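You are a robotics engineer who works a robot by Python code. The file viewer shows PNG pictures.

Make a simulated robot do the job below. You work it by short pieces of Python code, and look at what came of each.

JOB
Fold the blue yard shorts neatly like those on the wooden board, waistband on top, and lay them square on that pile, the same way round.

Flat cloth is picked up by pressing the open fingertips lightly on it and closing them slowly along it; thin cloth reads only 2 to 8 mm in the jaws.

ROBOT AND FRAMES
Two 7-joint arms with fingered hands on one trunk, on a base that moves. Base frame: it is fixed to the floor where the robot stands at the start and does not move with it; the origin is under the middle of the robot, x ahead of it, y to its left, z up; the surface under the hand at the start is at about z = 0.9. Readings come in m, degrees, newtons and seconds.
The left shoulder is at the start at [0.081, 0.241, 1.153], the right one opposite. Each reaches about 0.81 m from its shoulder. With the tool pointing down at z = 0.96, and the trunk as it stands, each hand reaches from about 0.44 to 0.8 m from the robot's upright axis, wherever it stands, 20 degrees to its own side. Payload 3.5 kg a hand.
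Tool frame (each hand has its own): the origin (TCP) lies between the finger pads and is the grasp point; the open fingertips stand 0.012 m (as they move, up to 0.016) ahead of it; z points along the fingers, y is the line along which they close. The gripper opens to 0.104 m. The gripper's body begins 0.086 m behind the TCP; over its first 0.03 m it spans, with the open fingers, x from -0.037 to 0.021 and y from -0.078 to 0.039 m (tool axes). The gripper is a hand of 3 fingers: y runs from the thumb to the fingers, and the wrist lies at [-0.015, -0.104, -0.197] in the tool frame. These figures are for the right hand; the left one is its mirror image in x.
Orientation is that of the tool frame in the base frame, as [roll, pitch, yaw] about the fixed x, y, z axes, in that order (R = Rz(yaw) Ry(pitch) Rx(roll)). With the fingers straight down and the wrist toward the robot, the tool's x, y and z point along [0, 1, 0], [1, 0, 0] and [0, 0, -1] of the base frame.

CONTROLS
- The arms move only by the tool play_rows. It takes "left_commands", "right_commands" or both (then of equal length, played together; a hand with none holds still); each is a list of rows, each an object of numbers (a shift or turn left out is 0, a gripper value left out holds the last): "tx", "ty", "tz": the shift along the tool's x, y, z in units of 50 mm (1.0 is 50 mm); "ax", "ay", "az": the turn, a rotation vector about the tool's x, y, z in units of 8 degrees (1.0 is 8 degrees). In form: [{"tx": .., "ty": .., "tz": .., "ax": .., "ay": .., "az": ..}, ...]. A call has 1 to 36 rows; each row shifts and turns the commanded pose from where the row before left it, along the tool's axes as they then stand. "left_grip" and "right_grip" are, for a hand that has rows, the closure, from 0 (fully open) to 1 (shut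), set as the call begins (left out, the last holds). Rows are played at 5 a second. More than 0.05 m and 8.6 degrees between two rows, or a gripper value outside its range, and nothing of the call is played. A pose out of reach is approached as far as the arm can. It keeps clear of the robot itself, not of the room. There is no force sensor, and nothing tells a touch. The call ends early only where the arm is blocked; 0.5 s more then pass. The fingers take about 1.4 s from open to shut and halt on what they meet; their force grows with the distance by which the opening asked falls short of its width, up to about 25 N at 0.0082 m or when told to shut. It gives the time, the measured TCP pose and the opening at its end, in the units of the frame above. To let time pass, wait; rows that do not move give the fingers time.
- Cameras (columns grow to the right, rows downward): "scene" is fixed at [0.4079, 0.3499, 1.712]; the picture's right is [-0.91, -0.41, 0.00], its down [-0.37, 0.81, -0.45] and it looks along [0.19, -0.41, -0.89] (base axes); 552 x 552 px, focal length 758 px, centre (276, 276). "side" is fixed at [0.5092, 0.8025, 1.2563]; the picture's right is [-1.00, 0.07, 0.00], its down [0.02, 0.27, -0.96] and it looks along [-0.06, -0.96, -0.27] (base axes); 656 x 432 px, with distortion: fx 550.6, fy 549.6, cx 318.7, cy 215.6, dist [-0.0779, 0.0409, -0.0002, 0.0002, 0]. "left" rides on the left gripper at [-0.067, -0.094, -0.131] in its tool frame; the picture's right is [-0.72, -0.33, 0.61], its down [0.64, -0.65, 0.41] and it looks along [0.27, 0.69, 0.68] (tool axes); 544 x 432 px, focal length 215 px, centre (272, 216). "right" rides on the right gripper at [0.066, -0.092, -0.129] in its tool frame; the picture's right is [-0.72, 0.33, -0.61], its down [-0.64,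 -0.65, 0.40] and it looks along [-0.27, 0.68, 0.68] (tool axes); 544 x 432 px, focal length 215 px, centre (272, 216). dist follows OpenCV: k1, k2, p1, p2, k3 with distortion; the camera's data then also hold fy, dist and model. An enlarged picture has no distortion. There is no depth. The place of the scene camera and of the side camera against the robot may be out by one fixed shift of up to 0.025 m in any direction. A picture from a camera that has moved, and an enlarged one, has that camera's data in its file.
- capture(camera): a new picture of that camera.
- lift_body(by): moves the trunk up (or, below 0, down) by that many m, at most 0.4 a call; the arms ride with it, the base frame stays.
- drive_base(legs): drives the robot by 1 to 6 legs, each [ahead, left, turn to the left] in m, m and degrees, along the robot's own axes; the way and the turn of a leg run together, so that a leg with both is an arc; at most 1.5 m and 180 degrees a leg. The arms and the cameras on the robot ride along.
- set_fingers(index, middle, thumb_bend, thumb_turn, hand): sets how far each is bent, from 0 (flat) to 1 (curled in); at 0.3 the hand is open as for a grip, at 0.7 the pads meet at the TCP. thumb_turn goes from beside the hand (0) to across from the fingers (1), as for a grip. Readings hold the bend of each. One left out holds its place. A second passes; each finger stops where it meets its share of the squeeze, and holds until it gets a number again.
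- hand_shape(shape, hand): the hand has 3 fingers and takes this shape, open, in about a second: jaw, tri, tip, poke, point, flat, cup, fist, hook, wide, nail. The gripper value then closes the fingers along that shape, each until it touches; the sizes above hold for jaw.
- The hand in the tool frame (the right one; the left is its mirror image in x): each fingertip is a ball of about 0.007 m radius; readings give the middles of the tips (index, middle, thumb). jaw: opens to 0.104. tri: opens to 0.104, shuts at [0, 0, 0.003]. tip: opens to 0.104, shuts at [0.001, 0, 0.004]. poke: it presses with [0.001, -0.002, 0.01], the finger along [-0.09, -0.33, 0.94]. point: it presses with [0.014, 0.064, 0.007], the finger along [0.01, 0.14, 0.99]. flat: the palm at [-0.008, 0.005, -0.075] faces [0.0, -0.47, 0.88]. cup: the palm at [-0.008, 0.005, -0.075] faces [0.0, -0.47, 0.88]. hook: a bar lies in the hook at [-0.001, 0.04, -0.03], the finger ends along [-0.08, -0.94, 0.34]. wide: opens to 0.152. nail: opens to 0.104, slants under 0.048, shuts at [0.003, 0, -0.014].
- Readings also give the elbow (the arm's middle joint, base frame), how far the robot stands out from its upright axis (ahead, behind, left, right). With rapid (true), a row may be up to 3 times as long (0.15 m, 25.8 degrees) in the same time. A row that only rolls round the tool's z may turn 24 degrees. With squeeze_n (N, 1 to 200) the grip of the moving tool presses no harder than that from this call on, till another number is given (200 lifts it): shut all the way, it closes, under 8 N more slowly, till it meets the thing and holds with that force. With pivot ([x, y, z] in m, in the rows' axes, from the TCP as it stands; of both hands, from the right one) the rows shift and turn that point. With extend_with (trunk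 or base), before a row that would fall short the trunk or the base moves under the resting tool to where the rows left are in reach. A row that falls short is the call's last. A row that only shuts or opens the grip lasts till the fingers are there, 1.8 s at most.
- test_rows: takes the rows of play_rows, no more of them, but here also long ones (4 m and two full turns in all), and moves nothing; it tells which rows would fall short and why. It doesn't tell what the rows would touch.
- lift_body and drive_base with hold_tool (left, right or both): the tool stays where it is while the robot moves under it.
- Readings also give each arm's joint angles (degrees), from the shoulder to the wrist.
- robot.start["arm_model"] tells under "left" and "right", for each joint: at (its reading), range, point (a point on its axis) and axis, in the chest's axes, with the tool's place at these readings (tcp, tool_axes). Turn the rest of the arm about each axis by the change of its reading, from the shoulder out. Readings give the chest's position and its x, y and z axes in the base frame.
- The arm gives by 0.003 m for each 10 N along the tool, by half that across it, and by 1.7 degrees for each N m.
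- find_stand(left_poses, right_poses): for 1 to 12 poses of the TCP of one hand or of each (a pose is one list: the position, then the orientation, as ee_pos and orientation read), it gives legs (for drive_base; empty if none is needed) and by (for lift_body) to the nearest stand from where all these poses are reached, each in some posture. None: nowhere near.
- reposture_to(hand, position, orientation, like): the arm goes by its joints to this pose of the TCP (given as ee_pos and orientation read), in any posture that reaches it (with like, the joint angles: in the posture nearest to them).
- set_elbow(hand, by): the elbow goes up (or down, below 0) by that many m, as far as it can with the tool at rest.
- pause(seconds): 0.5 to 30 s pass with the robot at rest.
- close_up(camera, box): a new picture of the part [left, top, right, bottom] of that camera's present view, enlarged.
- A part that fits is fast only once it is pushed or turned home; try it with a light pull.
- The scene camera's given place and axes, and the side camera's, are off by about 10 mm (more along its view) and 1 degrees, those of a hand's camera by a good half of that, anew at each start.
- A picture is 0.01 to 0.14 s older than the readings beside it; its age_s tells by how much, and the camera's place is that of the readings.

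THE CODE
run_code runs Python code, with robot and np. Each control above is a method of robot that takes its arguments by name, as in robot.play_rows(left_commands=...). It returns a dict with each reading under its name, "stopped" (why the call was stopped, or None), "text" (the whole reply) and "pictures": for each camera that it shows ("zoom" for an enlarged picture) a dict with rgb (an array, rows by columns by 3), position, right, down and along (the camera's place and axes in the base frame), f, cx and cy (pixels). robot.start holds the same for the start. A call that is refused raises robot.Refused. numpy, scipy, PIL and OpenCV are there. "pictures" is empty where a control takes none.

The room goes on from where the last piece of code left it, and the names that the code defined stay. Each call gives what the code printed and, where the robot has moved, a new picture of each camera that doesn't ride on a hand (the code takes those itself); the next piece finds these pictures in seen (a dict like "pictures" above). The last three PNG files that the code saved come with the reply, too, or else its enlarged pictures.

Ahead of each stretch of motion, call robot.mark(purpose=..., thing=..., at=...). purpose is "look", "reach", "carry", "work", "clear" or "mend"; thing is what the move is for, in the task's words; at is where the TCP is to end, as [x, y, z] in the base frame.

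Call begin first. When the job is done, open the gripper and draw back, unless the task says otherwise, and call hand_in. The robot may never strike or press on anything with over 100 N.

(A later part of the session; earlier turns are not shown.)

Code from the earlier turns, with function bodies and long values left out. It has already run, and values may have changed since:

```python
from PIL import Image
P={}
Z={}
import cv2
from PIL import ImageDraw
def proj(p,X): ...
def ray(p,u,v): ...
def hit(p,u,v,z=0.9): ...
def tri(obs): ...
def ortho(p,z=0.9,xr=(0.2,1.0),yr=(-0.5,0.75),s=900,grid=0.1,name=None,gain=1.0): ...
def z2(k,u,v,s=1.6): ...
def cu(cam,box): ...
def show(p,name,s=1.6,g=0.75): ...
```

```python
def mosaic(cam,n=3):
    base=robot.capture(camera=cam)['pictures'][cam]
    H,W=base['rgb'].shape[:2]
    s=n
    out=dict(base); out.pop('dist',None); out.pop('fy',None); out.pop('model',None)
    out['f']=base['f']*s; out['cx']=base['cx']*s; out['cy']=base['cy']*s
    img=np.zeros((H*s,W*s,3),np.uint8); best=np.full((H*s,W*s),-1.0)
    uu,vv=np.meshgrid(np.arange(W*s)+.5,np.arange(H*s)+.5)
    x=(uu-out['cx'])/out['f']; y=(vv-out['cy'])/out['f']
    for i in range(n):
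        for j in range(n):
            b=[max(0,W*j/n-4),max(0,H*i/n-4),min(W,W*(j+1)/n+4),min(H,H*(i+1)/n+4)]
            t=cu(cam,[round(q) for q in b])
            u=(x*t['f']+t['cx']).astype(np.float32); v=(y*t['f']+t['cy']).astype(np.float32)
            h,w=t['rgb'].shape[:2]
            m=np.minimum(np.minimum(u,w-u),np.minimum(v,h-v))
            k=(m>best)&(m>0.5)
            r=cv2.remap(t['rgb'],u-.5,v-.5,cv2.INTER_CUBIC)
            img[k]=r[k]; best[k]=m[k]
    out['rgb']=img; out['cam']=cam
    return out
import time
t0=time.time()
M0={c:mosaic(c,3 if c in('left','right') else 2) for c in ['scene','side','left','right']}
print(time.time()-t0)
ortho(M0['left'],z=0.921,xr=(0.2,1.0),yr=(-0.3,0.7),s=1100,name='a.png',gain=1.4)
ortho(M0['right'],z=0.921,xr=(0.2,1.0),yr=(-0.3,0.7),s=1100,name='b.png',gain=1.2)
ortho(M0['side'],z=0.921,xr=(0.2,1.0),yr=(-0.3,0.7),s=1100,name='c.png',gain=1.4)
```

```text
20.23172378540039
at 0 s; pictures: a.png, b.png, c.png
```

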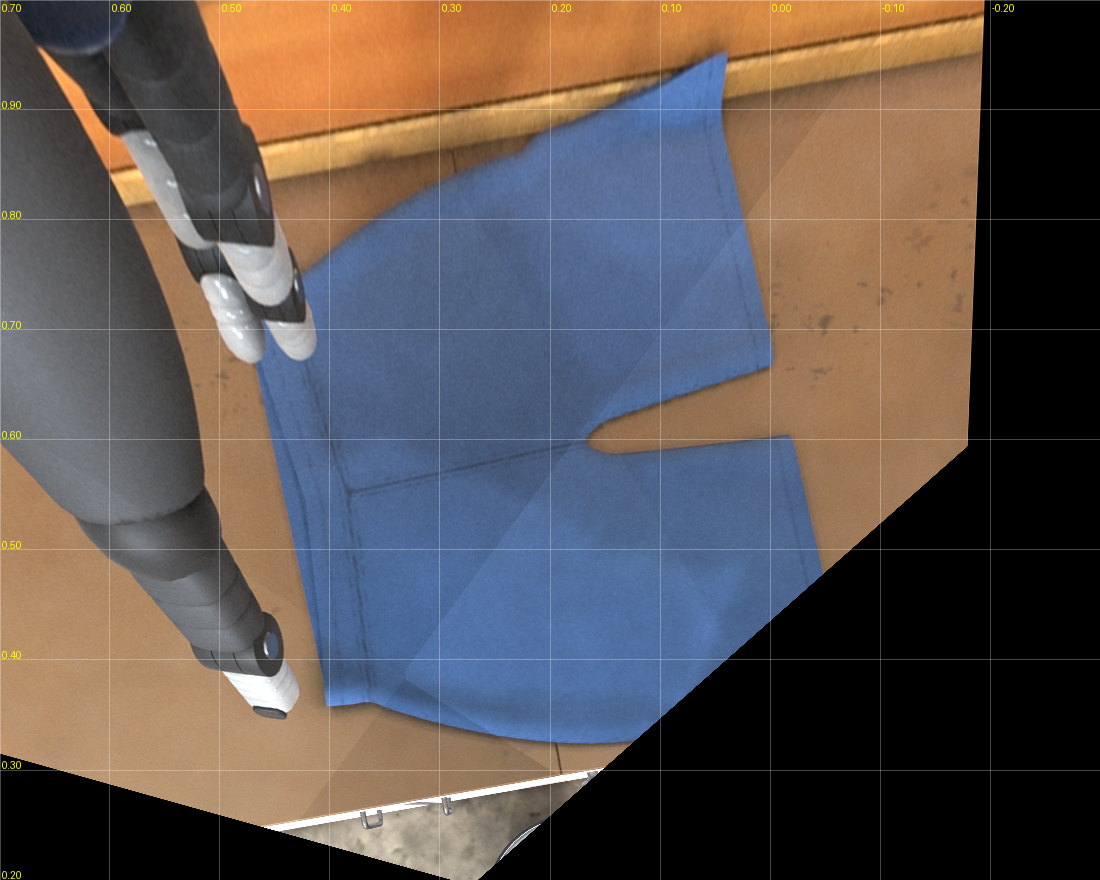

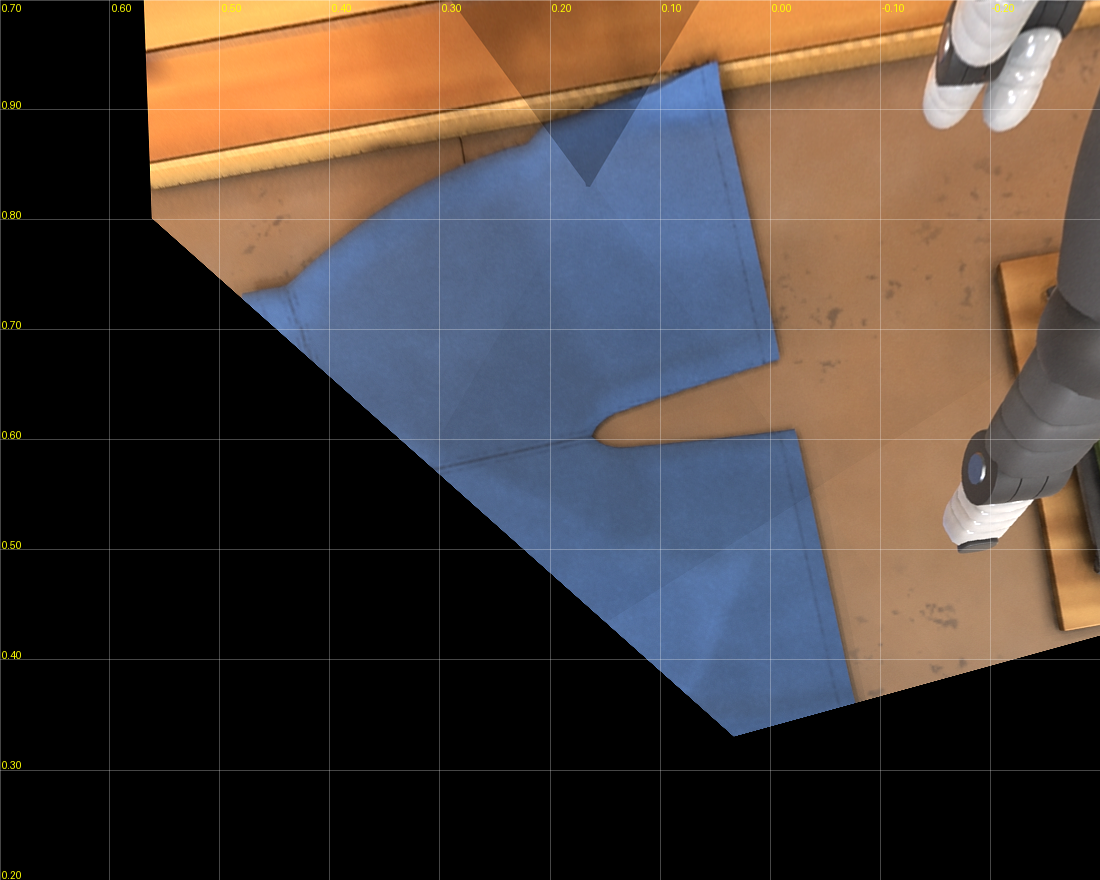

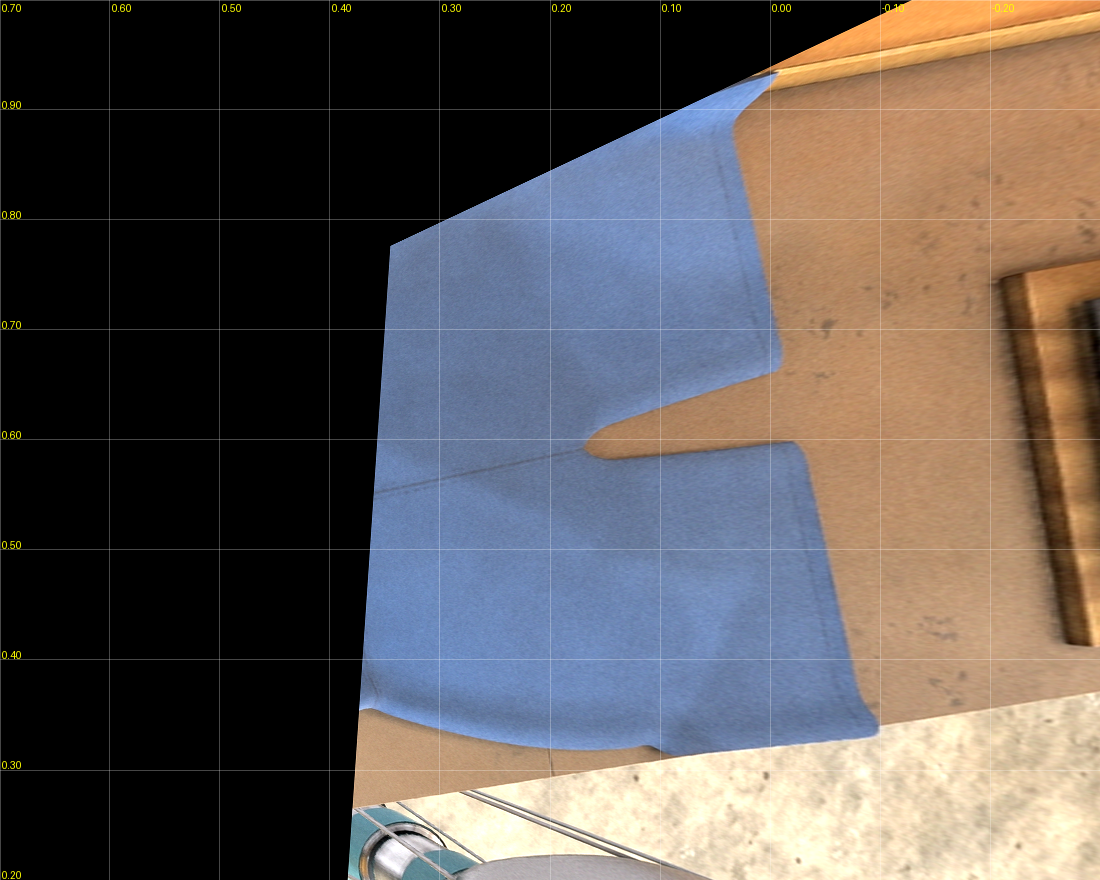

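```python
from scipy.spatial.transform import Rotation as Rot, Slerp
def Rz(d): return Rot.from_euler('z',d,degrees=True).as_matrix()
def Rx(d): return Rot.from_euler('x',d,degrees=True).as_matrix()
def Ry(d): return Rot.from_euler('y',d,degrees=True).as_matrix()
R0=np.array([[0,1,0],[1,0,0],[0,0,-1.]])
def TR(yaw,tilt=0,roll=0):
    # yaw: direction thumb->fingers; tilt>0: fingers point forward (wrist back); roll about closing axis
    return Rz(yaw)@Ry(-tilt)@Rx(roll)@R0
def rpy(R): return [float(v) for v in Rot.from_matrix(R).as_euler('xyz',degrees=True)]
def Rof(o): return Rot.from_euler('xyz',o,degrees=True).as_matrix()
def pose(p,R): return [float(v) for v in p]+rpy(R)
TH=12.2; C=np.array([0.599,0.165,0]); A=Rz(TH)[:,0]; B=Rz(TH)[:,1]; UP=np.array([0,0,1.])
def S(a,b,z): return C+a*A+b*B+z*UP
print(TR(0,25)[:,2])
for tilt in [0,15,25,35,45]:
    r=robot.find_stand(left_poses=[pose(S(0.17,0.255,0.93),TR(TH,0))],right_poses=[pose(S(0.255,-0.15,0.935),TR(TH,tilt))])
    print(tilt,r['text'])
```

```text
[ 0.42261826  0.         -0.90630779]
0 legs: None
by: None
15 legs: [[0.0, 0.15, 0.0], [0.0, 0.0, 15.0]]
by: -0.2
25 legs: [[0.0, 0.15, 0.0], [0.0, 0.0, 15.0]]
by: -0.2
35 legs: [[0.0, 0.225, 0.0]]
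by: -0.2
45 legs: [[0.0, 0.225, 0.0]]
by: -0.2
at 0 s; pictures: scene, side
```

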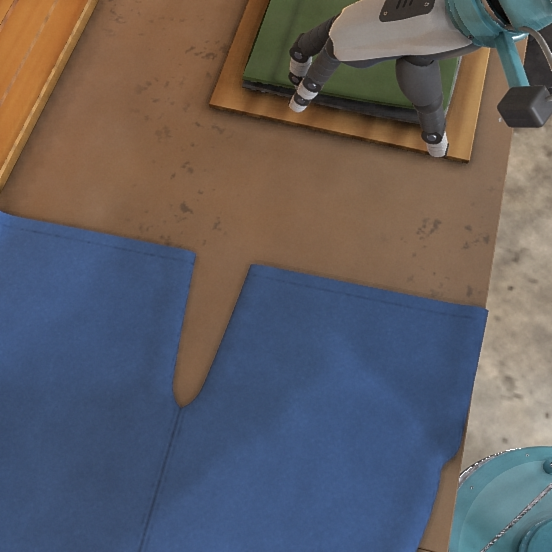

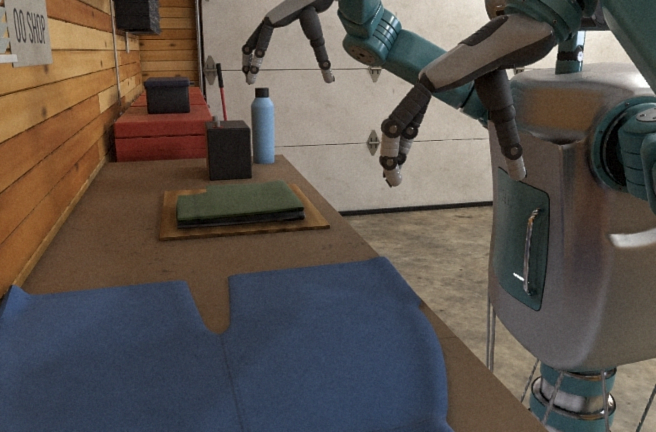

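```python
def rows_between(p0,Ra,p1,Rb):
    t=Ra.T@(np.asarray(p1)-np.asarray(p0))/0.05
    a=Rot.from_matrix(Ra.T@Rb).as_rotvec(degrees=True)/8
    return dict(tx=float(t[0]),ty=float(t[1]),tz=float(t[2]),ax=float(a[0]),ay=float(a[1]),az=float(a[2]))
st=robot.start
def cur(st,h): return np.array(st[h+'_ee_pos']),Rof(st[h+'_orientation'])
p0,Ra=cur(st,'right')
for x in [0.80,0.83,0.86,0.89,0.92,0.95]:
    r=robot.test_rows(right_commands=[rows_between(p0,Ra,[x,-0.23,0.935],TR(0,25))])
    print(x,r['text'])
```

```text
0.8 every row is in reach
right fingertips at the last pose, as now bent (base frame): [[0.854, -0.224, 0.957], [0.855, -0.241, 0.956], [0.747, -0.23, 0.908]]
0.83 every row is in reach
right fingertips at the last pose, as now bent (base frame): [[0.884, -0.224, 0.957], [0.885, -0.241, 0.956], [0.777, -0.23, 0.908]]
0.86 right hand would fall short: row 1 (row 1: the arm is stretched; short by 0.036 m and 2.0 degrees; the last pose is in reach with the trunk moved by -0.05 m; with extend_with the robot looks for a place from which the rows are in reach)
right fingertips at the last pose, as now bent (base frame): [[0.914, -0.224, 0.957], [0.915, -0.241, 0.956], [0.807, -0.23, 0.908]]
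0.89 right hand would fall short: row 1 (row 1: the arm is stretched; short by 0.079 m and 4.0 degrees; the last pose is in reach with the trunk moved by -0.15 m; with extend_with the robot looks for a place from which the rows are in reach)
right fingertips at the last pose, as now bent (base frame): [[0.944, -0.224, 0.957], [0.945, -0.241, 0.956], [0.837, -0.23, 0.908]]
0.92 right hand would fall short: row 1 (row 1: the arm is stretched; short by 0.123 m and 6.0 degrees; the last pose is in reach with the trunk moved by -0.25 m; with extend_with the robot looks for a place from which the rows are in reach)
right fingertips at the last pose, as now bent (base frame): [[0.974, -0.224, 0.957], [0.975, -0.241, 0.956], [0.867, -0.23, 0.908]]
0.95 right hand would fall short: row 1 (row 1: the arm is stretched; short by 0.165 m and 7.0 degrees; no clear posture reaches the last pose from here; it does with the base 0.1 m ahead and 0.0 to the left and the trunk moved by -0.15; with extend_with the robot looks for a place from which the rows are in reach)
right fingertips at the last pose, as now bent (base frame): [[1.004, -0.224, 0.957], [1.005, -0.241, 0.956], [0.897, -0.23, 0.908]]
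at 0 s; pictures: scene, side
```

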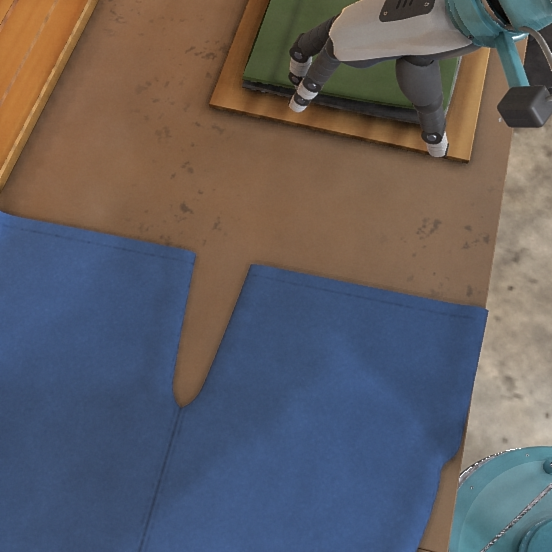

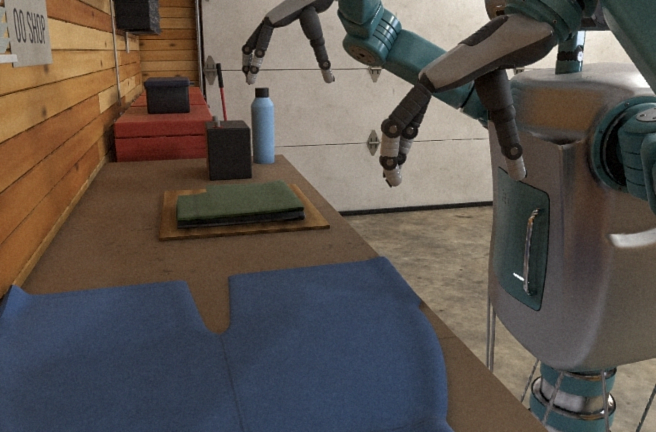

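```python
def patch(p,c,half,res,z):
    n=int(2*half/res)
    xs=c[0]+half-(np.arange(n)+.5)*res; ys=c[1]+half-(np.arange(n)+.5)*res
    X=np.stack(list(np.meshgrid(xs,ys,indexing='ij'))+[np.full((n,n),z)],-1)
    uv=proj(p,X).astype(np.float32)
    H,W=p['rgb'].shape[:2]
    ok=(uv[...,0]>1)&(uv[...,0]<W-1)&(uv[...,1]>1)&(uv[...,1]<H-1)
    g=cv2.remap(p['rgb'],uv[...,0]-.5,uv[...,1]-.5,cv2.INTER_LINEAR).astype(np.float32)
    g=np.log(g[...,0]+5)
    g=cv2.GaussianBlur(g,(0,0),0.001/res)-cv2.GaussianBlur(g,(0,0),0.008/res)
    return g,ok
def match(pr,cr,p,c,z,half=0.02,search=0.018,res=0.0005):
    t,ok=patch(pr,cr,half,res,z)
    if not ok.all(): return None
    g,ok=patch(p,c,half+search,res,z)
    if ok.mean()<0.9: return None
    m=cv2.matchTemplate(g,t,cv2.TM_CCOEFF_NORMED)
    i,j=np.unravel_index(m.argmax(),m.shape)
    if i in(0,m.shape[0]-1) or j in (0,m.shape[1]-1): return None
    di=(m[i-1,j]-m[i+1,j])/(2*(m[i-1,j]-2*m[i,j]+m[i+1,j])); dj=(m[i,j-1]-m[i,j+1])/(2*(m[i,j-1]-2*m[i,j]+m[i,j+1]))
    o=(g.shape[0]-t.shape[0])/2
    X=np.array([c[0]-(i+di-o)*res,c[1]-(j+dj-o)*res,z])
    return X,float(m.max())
stains=[(0.712,-0.056),(0.668,-0.05),(0.738,-0.092),(0.79,-0.143),(0.44,-0.152),(0.39,-0.165),(0.835,-0.19),(0.79,0.455),(0.75,-0.025),(0.725,-0.155)]
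OBS=[]  # (point id, picture, uv)
for k,c in enumerate(stains):
    X=np.array([c[0],c[1],0.921]); got=[]
    for cam in ['scene','side','left']:
        r=match(M0['right'],c,M0[cam],c,0.921,half=0.018)
        if r: print(k,cam,np.round((r[0]-X)[:2]*1000,1),round(r[1],2))
        if r and r[1]>0.6: got.append((f's{k}',M0[cam],proj(M0[cam],r[0])))
    if got: OBS+=got+[(f's{k}',M0['right'],proj(M0['right'],X))]
def tips(st,h):
    p,R=cur(st,h); return [p+R@np.array(t) for t in st[h+'_fingertips']]
def crop(p,X,r=0.03,size=330,marks=()):
    uv=proj(p,X); d=(np.asarray(X)-p['position'])@p['along']; h=r*p['f']/d
    s=size/(2*h)
    Mx=np.array([[s,0,size/2-s*(uv[0]-.5)-.5],[0,s,size/2-s*(uv[1]-.5)-.5]])
    im=cv2.warpAffine(p['rgb'],Mx,(size,size),flags=cv2.INTER_CUBIC)
    for m in marks:
        q=(proj(p,m)-uv)*s+size/2; dd=(m-p['position'])@p['along']
        cv2.circle(im,(int(q[0]),int(q[1])),int(0.007*p['f']/dd*s),(255,0,0),1)
    return im
rowsim=[]
for cam,h in [('scene','right'),('side','right'),('side','left'),('right','right'),('left','left')]:
    T=tips(st,h)
    rowsim.append(np.vstack([crop(M0[cam],(T[0]+T[1])/2,size=260,marks=T),crop(M0[cam],T[2],size=260,marks=T)]))
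Image.fromarray(np.hstack(rowsim)).save('a.png')
```

```text
0 scene [-1.1  6. ] 0.99
0 side [-10.1   5.6] 0.96
0 left [-6.4  7.6] 0.99
1 scene [-2.4  6.6] 0.96
1 side [-10.4   5.6] 0.92
1 left [-6.2  7.5] 0.95
2 scene [-0.5  4.3] 0.96
2 side [-9.7  3. ] 0.88
2 left [-6.5  7.8] 0.96
3 scene [0.8 2.8] 0.96
3 side [-9.   1.4] 0.84
3 left [-6.6  7.9] 0.94
4 scene [-8.7  6.9] 0.97
4 side [-11.6   1.2] 0.94
6 scene [2.  1.4] 0.96
6 side [-7.6 -0.9] 0.89
8 scene [0.5 6.1] 0.77
8 left [-6.6  6.9] 0.63
9 scene [-1.8  3. ] 0.47
9 side [14.1  8.2] 0.28
at 0 s; pictures: a.png
```

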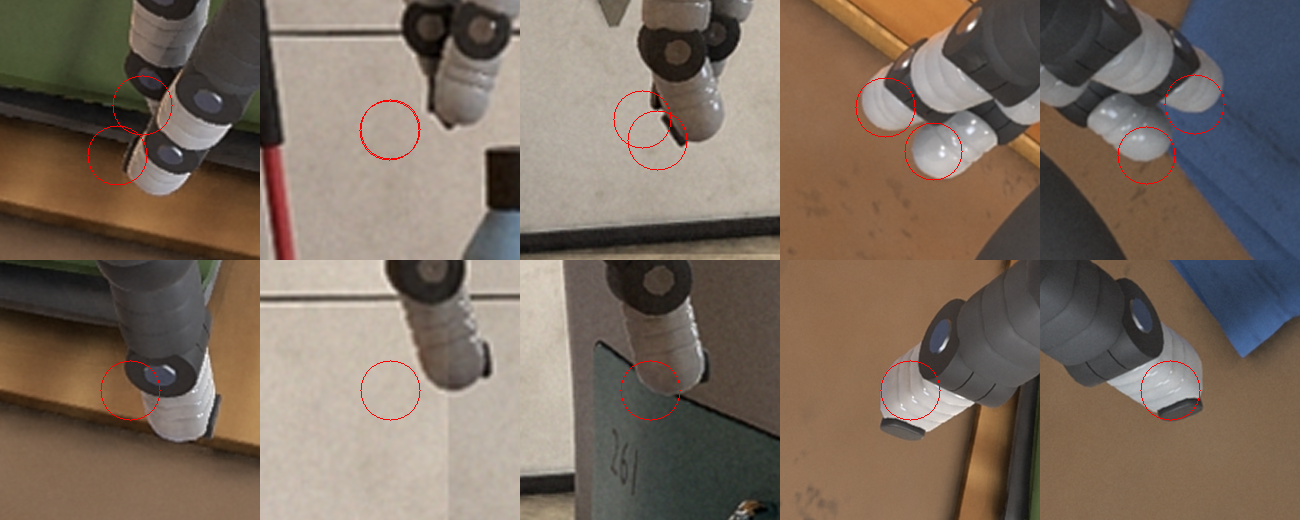

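```python
from scipy.optimize import least_squares
def uncrop(p,X,q,r=0.03,size=260):
    uv=proj(p,X); d=(np.asarray(X)-p['position'])@p['along']; h=r*p['f']/d; s=size/(2*h)
    return uv+(np.array(q)-size/2)/s
TR_,TL_=tips(st,'right'),tips(st,'left')
CTL=[]
def addc(M,cam,T,i,q):
    X=(T[0]+T[1])/2 if i<2 else T[2]
    CTL.append((T[i],M[cam],uncrop(M[cam],X,q)))
addc(M0,'scene',TR_,0,(158,166));addc(M0,'scene',TR_,2,(183,152))
addc(M0,'side',TR_,0,(203,96));addc(M0,'side',TR_,2,(189,101))
addc(M0,'side',TL_,1,(175,112));addc(M0,'side',TL_,2,(148,104))
addc(M0,'right',TR_,0,(108,101));addc(M0,'right',TR_,1,(159,151));addc(M0,'right',TR_,2,(128,145))
addc(M0,'left',TL_,0,(155,85));addc(M0,'left',TL_,1,(103,132));addc(M0,'left',TL_,2,(134,131))
CAMS=['scene','side','left','right']
CAL={c:np.zeros(6) for c in CAMS}
def fix(p,cal=None,cam=None):
    c=(cal or CAL)[cam or p['cam']]
    Rm=np.stack([p['right'],p['down'],p['along']],1)
    q=dict(p); q['position']=p['position']+Rm@c[:3]
    Rn=Rm@Rot.from_rotvec(c[3:]).as_matrix()
    q['right'],q['down'],q['along']=Rn[:,0],Rn[:,1],Rn[:,2]
    return q
def addfree(name,lst):
    for p,cam,u,v in lst:
        q=dict(p);q['cam']=cam;OBS.append((name,q,np.array([u,v],float)))
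addfree('fboardFR',[(Z['s1'],'side',55/1.6,191/1.6),(Z['r1'],'right',703/1.6,119/1.6)])
addfree('fboardFL',[(Z['s'],'side',33,314),(Z['r'],'right',191,35),(Z['c'],'scene',17,192)])
addfree('fboardNL',[(Z['s'],'side',621,270),(Z['r'],'right',117,407),(Z['c'],'scene',496,295)])
addfree('flegb',[(Z['s1'],'side',585/1.6,116/1.6),(Z['r1'],'right',712/1.6,408/1.6)])
def BA(verbose=True):
    ids=sorted(set(o[0] for o in OBS))
    X0={}
    for i in ids:
        ob=[(fix(o[1]),*o[2]) for o in OBS if o[0]==i]
        X0[i]=hit(*ob[0],z=0.921) if i[0]=='s' else tri(ob)[0]
    x0=np.concatenate([np.concatenate([CAL[c] for c in CAMS]),[0.921]]+[X0[i] for i in ids])
    def res(x):
        cal={c:x[6*k:6*k+6] for k,c in enumerate(CAMS)}; zb=x[24]; r=[]
        X={i:x[25+3*k:28+3*k] for k,i in enumerate(ids)}
        for c in CAMS:
            sp,sr=(0.012,0.014) if c in('scene','side') else (0.005,0.008)
            r+=list(cal[c][:3]/sp)+list(cal[c][3:]/sr)
        for i in ids:
            if i[0]=='s': r.append((X[i][2]-zb)/0.0002)
        for i,p,uv in OBS:
            q=fix(p,cal); d=(X[i]-q['position'])@q['along']
            r+=list((proj(q,X[i])-uv)*d/q['f']/(0.0005 if i[0]=='s' else 0.001))
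        for Xc,p,uv in CTL:
            q=fix(p,cal); d=(Xc-q['position'])@q['along']
            r+=list((proj(q,Xc)-uv)*d/q['f']/0.0012)
        return np.array(r)
    s=least_squares(res,x0,loss='soft_l1',x_scale=0.01)
    cov=np.linalg.inv(s.jac.T@s.jac)
    for k,c in enumerate(CAMS): CAL[c]=s.x[6*k:6*k+6].copy()
    if verbose:
        for c in CAMS: print(c,np.round(CAL[c][:3]*1000,1),np.round(np.degrees(CAL[c][3:]),2))
        print('bench z',s.x[24],'+-',cov[24,24]**.5,'rms',np.sqrt(np.mean(s.fun**2)),'max',abs(s.fun).max())
    return s.x[24],{i:s.x[25+3*k:28+3*k] for k,i in enumerate(ids)}
ZB,PTS=BA()
for i in PTS: print(i,np.round(PTS[i],4))
```

```text
scene [-9.3 -2.6  9.3] [ 0.18  0.14 -0.74]
side [ -6.9   0.9 -20.6] [-0.78 -0.51 -0.07]
left [-0.9  3.9  4.6] [-0.02  0.25 -0.22]
right [-1.1  0.5  2.5] [ 0.09  0.16 -0.25]
bench z 0.8998963226965815 +- 0.002009408202415495 rms 0.47806294466525795 max 1.8482518370646452
fboardFL [ 0.7721 -0.2164  0.908 ]
fboardFR [ 0.8403 -0.5935  0.9087]
fboardNL [ 0.4304 -0.2773  0.9089]
flegb [ 0.7187 -0.5776  0.9284]
s0 [ 0.7272 -0.0612  0.8999]
s1 [ 0.681  -0.055   0.8999]
s2 [ 0.7546 -0.0989  0.8999]
s3 [ 0.8095 -0.1523  0.8999]
s4 [ 0.4433 -0.1624  0.8999]
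s6 [ 0.8573 -0.2013  0.8999]
s8 [ 0.7668 -0.029   0.8999]
at 0 s; pictures: none, as the robot has not moved
```

```python
def F(p,cam=None): return fix(p,cam=cam)
def T2(lst): 
    X,e=tri([(F(p,c),u,v) for p,c,u,v in lst]); return np.round(X,4),np.round(np.array(e)*1000,1)
print('crotch',T2([(P['scene'],'scene',182,406),(Z['sc'],'side',568/1.6,598/1.6),(P['left'],'left',732/2,304/2),(P['right'],'right',211/2,401/2)]))
print('inner near',T2([(P['scene'],'scene',251,264),(Z['sc'],'side',640/1.6,104/1.6),(P['left'],'left',890/2,158/2),(P['right'],'right',383/2,518/2)]))
print('inner far',T2([(P['scene'],'scene',196,251),(Z['sc'],'side',281/1.6,144/1.6),(P['left'],'left',825/2,156/2),(P['right'],'right',408/2,463/2)]))
print('outer near',T2([(Z['cn'],'scene',677/1.6,98/1.6),(Z['sn'],'side',205/1.6,66/1.6)]))
print('outer far peak',T2([(Z['sw'],'side',125/1.6,331/1.6),(Z['rw'],'right',606/1.6,402/1.6)]))
print('green near right',T2([(Z['s'],'side',455,116),(Z['r'],'right',380,400)]))
print('green near left',T2([(Z['s'],'side',532,208),(Z['r'],'right',192,350)]))
print('green far left',T2([(Z['s'],'side',97,247),(Z['c'],'scene',80,146)]))
print('leg a',T2([(Z['s1'],'side',529/1.6,127/1.6),(Z['r1'],'right',685/1.6,352/1.6)]))
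ortho(F(M0['left']),z=0.904,xr=(0.2,1.0),yr=(-0.3,0.7),s=1100,name='a.png',gain=1.4)
ortho(F(M0['right']),z=0.904,xr=(0.2,1.0),yr=(-0.3,0.7),s=1100,name='b.png',gain=1.2)
ortho(F(M0['scene']),z=0.904,xr=(0.2,1.0),yr=(-0.3,0.7),s=1100,name='c.png',gain=1.2)
```

```text
crotch (array([0.6113, 0.1639, 0.9014]), array([0.7, 0.5, 0.8, 1.3]))
inner near (array([ 0.6188, -0.0263,  0.9025]), array([0.4, 0.5, 1.3, 1.5]))
inner far (array([ 0.6861, -0.0128,  0.9022]), array([1.3, 1.3, 0.7, 1.5]))
outer near (array([ 0.3417, -0.0877,  0.9047]), array([1.4, 1.4]))
outer far peak (array([0.9359, 0.0467, 0.9271]), array([0.3, 0.3]))
green near right (array([ 0.5327, -0.5827,  0.9363]), array([0.6, 0.6]))
green near left (array([ 0.4839, -0.312 ,  0.9397]), array([0.4, 0.4]))
green far left (array([ 0.7395, -0.2517,  0.9371]), array([1.2, 1.2]))
leg a (array([ 0.7281, -0.5574,  0.9309]), array([0.2, 0.2]))
at 0 s; pictures: a.png, b.png, c.png
```

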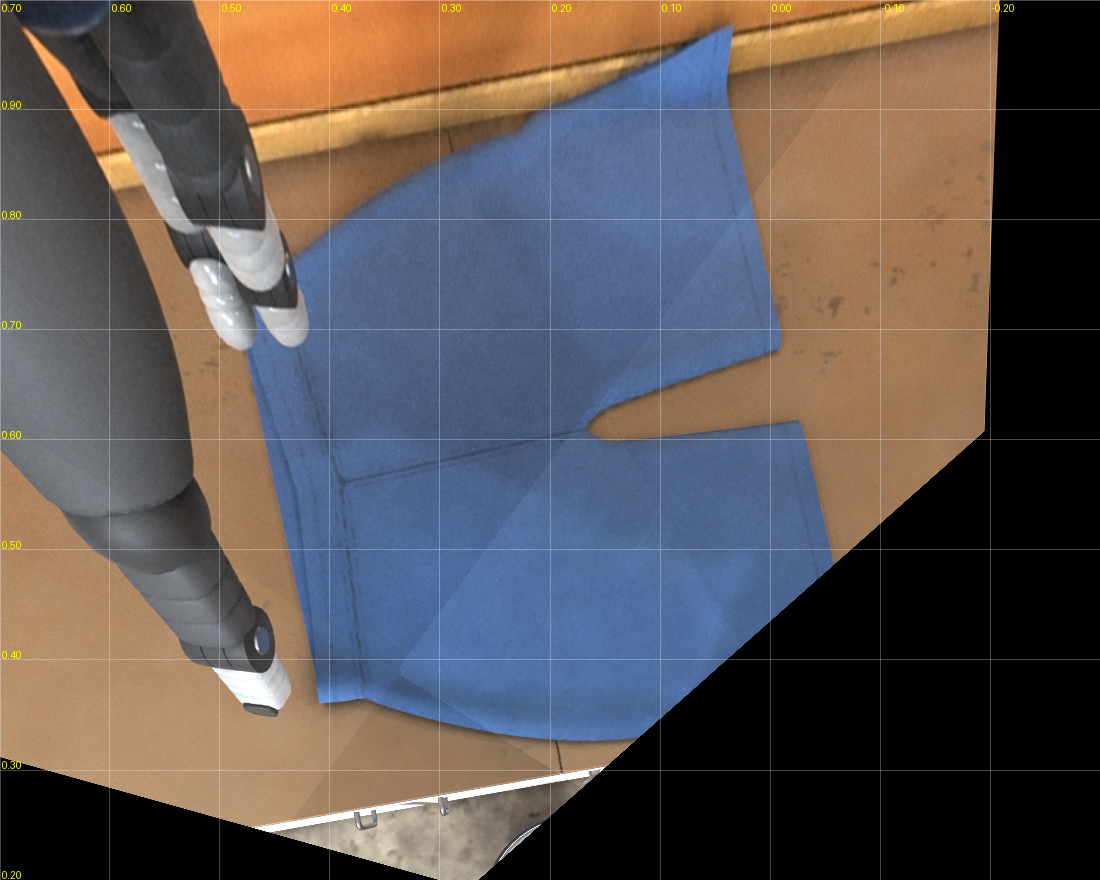

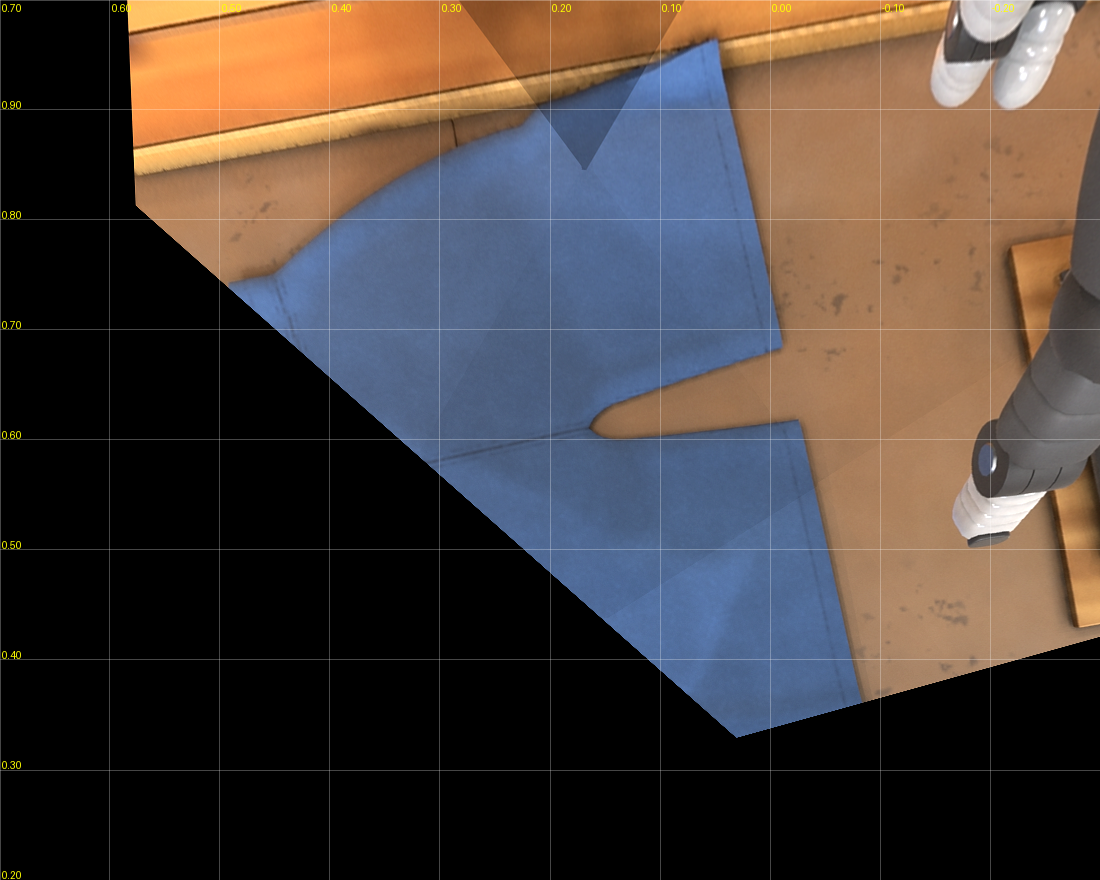

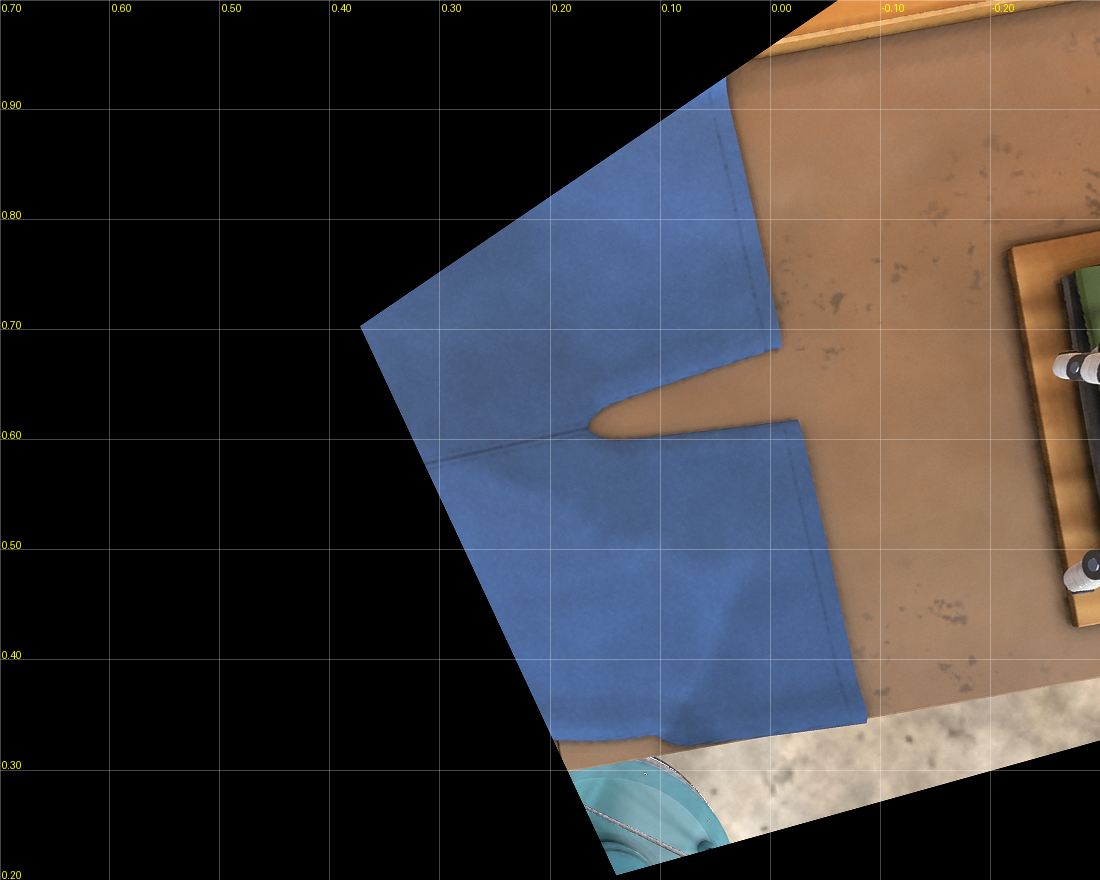

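```python
TH=12.6; C=np.array([0.611,0.164,0]); A=Rz(TH)[:,0]; B=Rz(TH)[:,1]
def toS(X): 
    d=np.asarray(X)-C; return np.array([d@A,d@B,X[2]])
def hitplane(p,u,v,n,X0):
    d=ray(p,u,v); return p['position']+d*((X0-p['position'])@n)/(d@n)
sw=F(Z['sw'],'side'); rw=F(Z['rw'],'right')
for q in [(90,352),(125,331),(165,341),(190,357),(240,400),(275,418),(320,424),(400,421),(800,378)]:
    print(q,np.round(toS(hitplane(sw,q[0]/1.6,q[1]/1.6,B,S(0,-0.185,0))),4))
# trim lines: bottom edge on bench
b1=hit(sw,200/1.6,358/1.6,0.9);b2=hit(sw,446/1.6,0,0.9);b3=hit(rw,870/1.6,650/1.6,0.9);b4=hit(rw,0,22/1.6,0.9)
print([np.round(toS(b),4) for b in (b1,b2,b3,b4)])
# top edge line: intersect planes from two cams
def lineplane(p,q1,q2):
    n=np.cross(ray(p,*q1),ray(p,*q2)); return n/np.linalg.norm(n),p['position']
n,X0=lineplane(rw,(82/1.6,0),(870/1.6,600/1.6))
for q in [(112,322),(350,0)]: print('trim top/wall',np.round(toS(hitplane(sw,q[0]/1.6,q[1]/1.6,n,X0)),4))
n,X0=lineplane(rw,(395/1.6,287/1.6),(606/1.6,402/1.6))
for q in [(125,331),(70,490),(10,645)]: print('ridge',np.round(toS(hitplane(sw,q[0]/1.6,q[1]/1.6,n,X0)),4))
Z['lc']=cu('left',[295,60,365,115]);show(Z['lc'],'a.png',g=0.6)
Z['rw2']=cu('right',[0,30,90,100]);show(Z['rw2'],'b.png',g=0.7)
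```

```text
(90, 352) [ 0.2971 -0.185   0.9245]
(125, 331) [ 0.2915 -0.185   0.9275]
(165, 341) [ 0.286  -0.185   0.9251]
(190, 357) [ 0.2828 -0.185   0.9218]
(240, 400) [ 0.2766 -0.185   0.9133]
(275, 418) [ 0.2719 -0.185   0.9095]
(320, 424) [ 0.2655 -0.185   0.9076]
(400, 421) [ 0.2535 -0.185   0.9066]
(800, 378) [ 0.1917 -0.185   0.9065]
[array([ 0.2959, -0.2385,  0.9   ]), array([ 0.2887, -0.4234,  0.9   ]), array([ 0.2914, -0.3388,  0.9   ]), array([0.3003, 0.048 , 0.9   ])]
trim top/wall [ 0.2997 -0.2079  0.9203]
trim top/wall [ 0.2959 -0.3773  0.9171]
ridge [ 0.2923 -0.1876  0.9265]
ridge [ 0.2899 -0.1386  0.9204]
ridge [ 0.2894 -0.098   0.9141]
at 0 s; pictures: a.png, b.png
```

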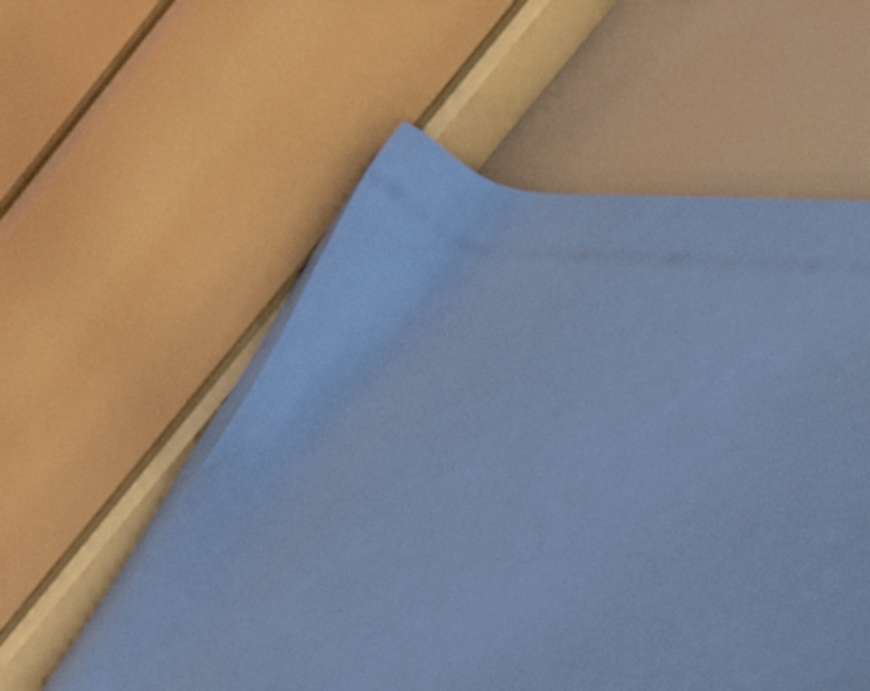

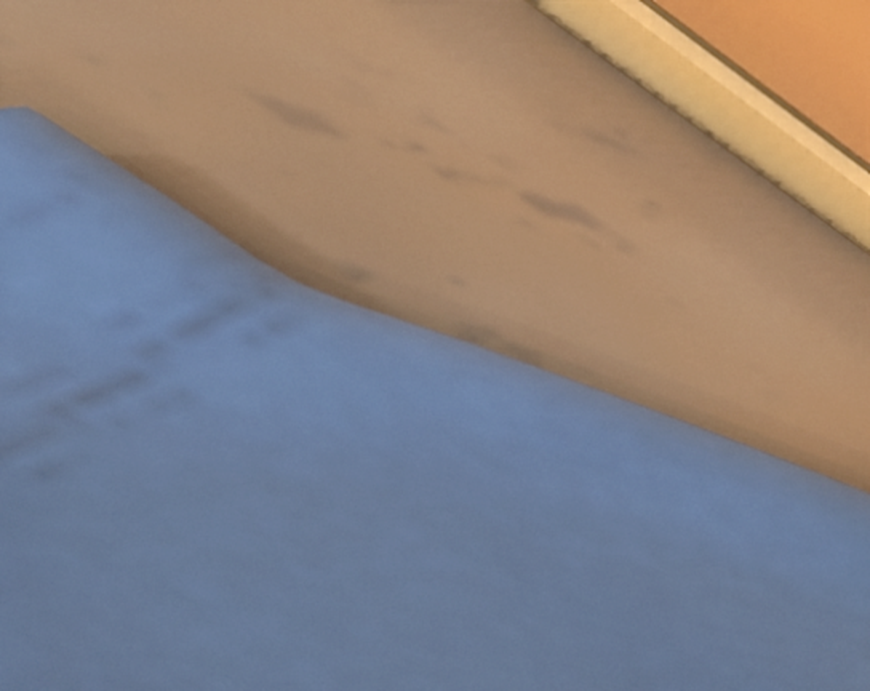

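```python
AM=robot.start['arm_model']
def fk(h,q):
    m=AM[h]; Rm=np.eye(3); t=np.zeros(3); pts=[]
    for i in range(7):
        a=np.array(m['axis'][i]);a/=np.linalg.norm(a); p=np.array(m['point'][i])
        pts.append(Rm@p+t)
        Ri=Rot.from_rotvec(a*np.radians(q[i]-m['at'][i])).as_matrix()
        t=Rm@(p-Ri@p)+t; Rm=Rm@Ri
    return Rm@np.array(m['tcp'])+t, Rm@np.array(m['tool_axes']).T, pts
def chest(base,dz):
    x=0.0615-0.38*dz; x=max(x,0); pit=np.degrees(np.arcsin(x/0.36))
    Rb=Rz(base[2]); return np.array([base[0],base[1],0])+Rb@np.array([x,0,1.156+dz]), Rb@Ry(pit)
def ik(h,p,Rt,ch,q0,w=0.002):
    cp,cR=ch; pl=cR.T@(p-cp); Rl=cR.T@Rt
    rg=np.array(AM[h]['range'],float); q0=np.clip(np.array(q0,float),rg[:,0]+1.1,rg[:,1]-1.1)
    mid=rg.mean(1); hw=(rg[:,1]-rg[:,0])/2
    def f(q):
        x,Rm,_=fk(h,q)
        return np.concatenate([(x-pl)*100,Rot.from_matrix(Rm.T@Rl).as_rotvec()*20,w*(q-q0)*0.3,0.05*((q-mid)/hw)**5])
    s=least_squares(f,q0,bounds=(rg[:,0]+1,rg[:,1]-1),max_nfev=60)
    x,Rm,pts=fk(h,s.x)
    return s.x,np.linalg.norm(x-pl),np.degrees(Rot.from_matrix(Rm.T@Rl).magnitude()),cp+cR@pts[3]
for h in['left','right']:
    x,Rm,pts=fk(h,st[h+'_joint angles']); cp,cR=chest((0,0,0),0); print(cp+cR@x,rpy(cR@Rm),cp+cR@pts[3])
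for hd,dz in [(12.6,-0.15),(20,-0.1),(20,-0.15),(24,-0.15)]:
    b=S(-0.597,0.03,0); base=(b[0],b[1],hd); ch=chest(base,dz)
    for tilt in [8,15,22]:
        q,e,ea,el=ik('right',S(0.268,-0.16,0.92),TR(TH,tilt),ch,st['right_joint angles']); print(hd,dz,'R',tilt,np.round(q),round(e*1000,1),np.round(el,2))
    q,e,ea,el=ik('left',S(0.175,0.27,0.915),TR(TH,0),ch,st['left_joint angles']); print(hd,dz,'L',np.round(q),round(e*1000,1),np.round(el,2))
```

```text
[0.3646084  0.33854037 1.15600452] [-179.854597443026, 0.04789681777930692, 90.01137586146747] [0.18342229 0.52565287 1.14659749]
[ 0.5110264  -0.0320093   1.22334525] [-179.97228839311273, 0.016176294323192255, 89.99900197984603] [ 0.34715472 -0.28729117  1.2898795 ]
12.6 -0.15 R 8 [ 118.    2.  -83.   11. -104.   52. -168.] 12.0 [ 0.5  -0.06  1.05]
12.6 -0.15 R 15 [ 117.    3.  -82.   14. -107.   48. -166.] 0.1 [ 0.5  -0.07  1.04]
12.6 -0.15 R 22 [ 116.   17.  -89.   42. -120.   45. -142.] 0.0 [ 0.51 -0.13  1.03]
12.6 -0.15 L [108.  24. -57.  54.  54. -81.  23.] 0.0 [0.36 0.49 1.01]
20 -0.1 R 8 [ 110.   11.  -81.   11. -106.   51. -170.] 2.6 [ 0.51 -0.05  1.08]
20 -0.1 R 15 [ 109.   24.  -88.   39. -115.   47. -149.] 0.0 [ 0.52 -0.12  1.07]
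20 -0.1 R 22 [ 108.   31.  -92.   52. -127.   42. -133.] 0.0 [ 0.52 -0.15  1.06]
20 -0.1 L [107.  -4. -32.  12.  31. -64.   4.] 0.6 [0.34 0.4  1.08]
20 -0.15 R 8 [ 118.   19.  -83.   29. -108.   59. -161.] 0.0 [ 0.53 -0.09  1.05]
20 -0.15 R 15 [ 117.   29.  -86.   48. -116.   54. -146.] 0.0 [ 0.53 -0.14  1.04]
20 -0.15 R 22 [ 116.   34.  -89.   60. -126.   49. -134.] 0.0 [ 0.53 -0.16  1.03]
20 -0.15 L [114.   6. -64.  32.  59. -72.  16.] 0.0 [0.35 0.45 1.04]
24 -0.15 R 8 [ 118.   31.  -84.   43. -111.   61. -154.] 0.0 [ 0.54 -0.11  1.04]
24 -0.15 R 15 [ 116.   38.  -86.   57. -119.   56. -143.] 0.0 [ 0.54 -0.15  1.03]
24 -0.15 R 22 [ 115.   43.  -88.   67. -128.   52. -133.] 0.0 [ 0.54 -0.17  1.03]
24 -0.15 L [120.  -7. -82.  11.  81. -63.   8.] 4.0 [0.34 0.4  1.06]
at 0 s; pictures: none, as the robot has not moved
```

```python
from scipy.interpolate import PchipInterpolator, CubicSpline
from scipy.spatial.transform import RotationSpline
def brief(r):
    print('t',r['time'],'stopped',r['stopped'],'base',r['robot x, y, heading'],'chest',r['chest position'])
    for h in['left','right']:
        print(' ',h,'S',np.round(toS(r[h+'_ee_pos']),4),r[h+'_orientation'],'w',r[h+'_width'],'bend',r[h+'_bend'],'q',r[h+'_joint angles'],'elb',r[h+'_elbow'])
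def leg_to(st,x,y,hd):
    x0,y0,h0=st['robot x, y, heading']; d=Rz(-h0)@np.array([x-x0,y-y0,0]); t=hd-h0
    k=np.sinc(np.radians(t)/2/np.pi); v=Rz(-t/2)@d/k
    return [float(v[0]),float(v[1]),float(t)]
def spline(way,n,ts=None,ease=True):
    ts=np.linspace(0,1,len(way)) if ts is None else np.array(ts,float)
    Ps=np.array([w[0] for w in way]); Rs=Rot.from_matrix([w[1] for w in way])
    s=np.arange(1,n+1)/n
    if ease: s=0.5*s+0.5*(3*s**2-2*s**3)
    f=PchipInterpolator(ts,Ps); g=Slerp(ts,Rs)
    return [(f(x),g(min(x,1)).as_matrix()) for x in s]
def torows(start,poses):
    rows=[];p,Rm=start
    for q,Rq in poses:
        rows.append(rows_between(p,Rm,q,Rq)); p,Rm=q,Rq
    return rows
def mx(rows): return round(max(np.linalg.norm([r['tx'],r['ty'],r['tz']]) for r in rows)*0.05,4),round(max(np.linalg.norm([r['ax'],r['ay'],r['az']]) for r in rows)*8,1)
CMD={}
def start_of(h): return CMD.get(h) or cur(st,h)
def mk(paths):
    return {h+'_commands':torows(start_of(h),ps) for h,ps in paths.items()}
def test(paths):
    k=mk(paths); print({h:mx(v) for h,v in k.items()}); print(robot.test_rows(**k)['text'])
def play(paths,**kw):
    global st
    k=mk(paths); r=robot.play_rows(**k,**kw); st=r
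    for h,ps in paths.items():
        CMD[h]=ps[-1]
        e=np.array(r[h+'_ee_pos'])-ps[-1][0]
        print(h,'off (a,b,z mm)',np.round(np.array([e@A,e@B,e[2]])*1000,1),'deg',round(np.degrees(Rot.from_matrix(Rof(r[h+'_orientation']).T@ps[-1][1]).magnitude()),2))
    if r['stopped']: CMD.clear(); print(r['text'])
    brief(r); return r
b=S(-0.597,0.03,0)
robot.mark(purpose='reach',thing='far corners of the blue shorts',at=[float(v) for v in S(0.268,-0.16,0.92)])
st=robot.drive_base(legs=[leg_to(st,b[0],b[1],18)]); CMD.clear(); print(b); print(st['text'])
```

```text
[0.0218334  0.06304599 0.        ]
time: 1.8
left_ee_pos: [0.2683, 0.4965, 1.1561]
left_orientation: [-179.8, 0.0, 107.8]
left_width: 0.1037
left_shape: jaw
left_bend: [0.3, 0.3, 0.3, 0.97]
left_fingertips: [[-0.0062, 0.0584, 0.0028], [0.011, 0.0579, 0.0039], [-0.0001, -0.0594, 0.0024]]
left_joint angles: [80.7, 72.3, -14.5, 131.3, 92.4, -115.1, 49.3]
left_elbow: [0.039, 0.62, 1.147]
right_ee_pos: [0.5208, 0.1877, 1.2238]
right_orientation: [180.0, 0.0, 107.7]
right_width: 0.1035
right_shape: jaw
right_bend: [0.3, 0.3, 0.3, 0.97]
right_fingertips: [[0.006, 0.0579, 0.0037], [-0.0104, 0.0587, 0.0044], [0.0005, -0.0584, 0.002]]
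right_joint angles: [125.3, 14.0, -70.4, 85.9, -102.8, 105.6, -111.8]
right_elbow: [0.442, -0.105, 1.2899]
trunk travel left (down, up): [-0.25, 0.504]
robot x, y, heading: [0.0251, 0.06, 17.7]
stands out: [0.59, 0.24, 0.6, 0.36]
chest position: [0.0827, 0.0816, 1.156]
chest axes: [[0.9386, 0.2998, -0.1709], [-0.3043, 0.9526, 0.0003], [0.1628, 0.0517, 0.9853]]
at 2 s; pictures: scene, side
```

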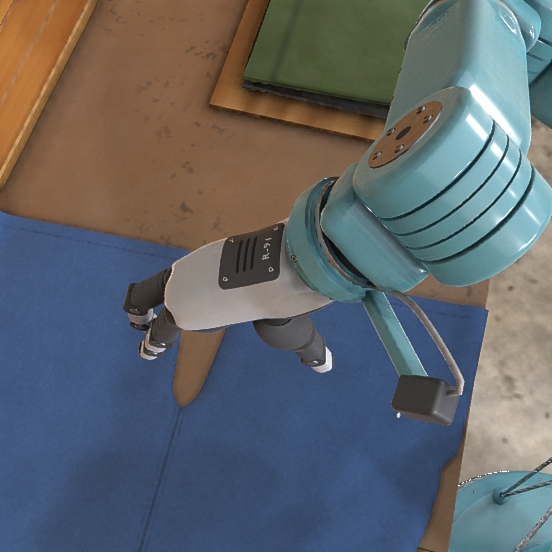

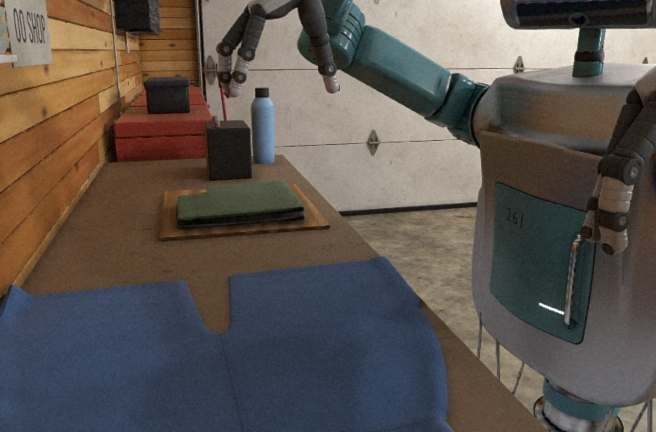

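```python
M1={c:mosaic(c,3 if c in('left','right') else 2) for c in ['scene','side','left','right']}; st1=st
def tipsheet(M,st,pairs,name='a.png'):
    out=[]
    for cam,h in pairs:
        T=tips(st,h); p=F(M[cam])
        out.append(np.vstack([crop(p,(T[0]+T[1])/2,size=260,marks=T),crop(p,T[2],size=260,marks=T)]))
    Image.fromarray(np.hstack(out)).save(name)
tipsheet(M1,st,[('scene','right'),('side','right'),('side','left'),('right','right'),('left','left')])
def orthoS(p,z=0.905,ar=(-0.36,0.34),br=(-0.3,0.4),s=1300,grid=0.05,name=None,gain=1.0):
    H=int((ar[1]-ar[0])*s);W=int((br[1]-br[0])*s)
    aa,bb=np.meshgrid(ar[1]-(np.arange(H)+.5)/s,br[1]-(np.arange(W)+.5)/s,indexing='ij')
    X=C+aa[...,None]*A+bb[...,None]*B+z*UP
    uv=proj(p,X).astype(np.float32)
    im=cv2.remap(p['rgb'],uv[...,0]-.5,uv[...,1]-.5,cv2.INTER_CUBIC)
    I=Image.fromarray(np.clip(im*float(gain),0,255).astype(np.uint8))
    D=ImageDraw.Draw(I,'RGBA')
    for x in np.arange(np.ceil(ar[0]/grid-1e-6)*grid,ar[1]+1e-6,grid):
        r=(ar[1]-x)*s;D.line([0,r,W,r],fill=(255,255,255,55));D.text((2,r-11),f'{x:.2f}',fill=(255,255,0,255))
    for y in np.arange(np.ceil(br[0]/grid-1e-6)*grid,br[1]+1e-6,grid):
        c=(br[1]-y)*s;D.line([c,0,c,H],fill=(255,255,255,55));D.text((c+2,2),f'{y:.2f}',fill=(255,255,0,255))
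    if name:I.save(name)
    return I
orthoS(F(M1['left']),name='b.png',gain=1.3); orthoS(F(M1['right']),name='c.png',gain=1.2)
pR=spline([start_of('right'),(S(0.17,-0.16,1.16),TR(TH,20))],10)
pL=spline([start_of('left'),(S(0.08,0.27,1.14),TR(TH,0))],10)
test({'left':pL,'right':pR})
```

```text
{'left_commands': (np.float64(0.0454), np.float64(0.6)), 'right_commands': (np.float64(0.041), np.float64(2.6))}
every row is in reach
left fingertips at the last pose, as now bent (base frame): [[0.688, 0.452, 1.137], [0.685, 0.469, 1.136], [0.572, 0.432, 1.138]]
right fingertips at the last pose, as now bent (base frame): [[0.865, 0.063, 1.177], [0.87, 0.047, 1.177], [0.758, 0.033, 1.138]]
at 2 s; pictures: scene, side, a.png, b.png, c.png
```

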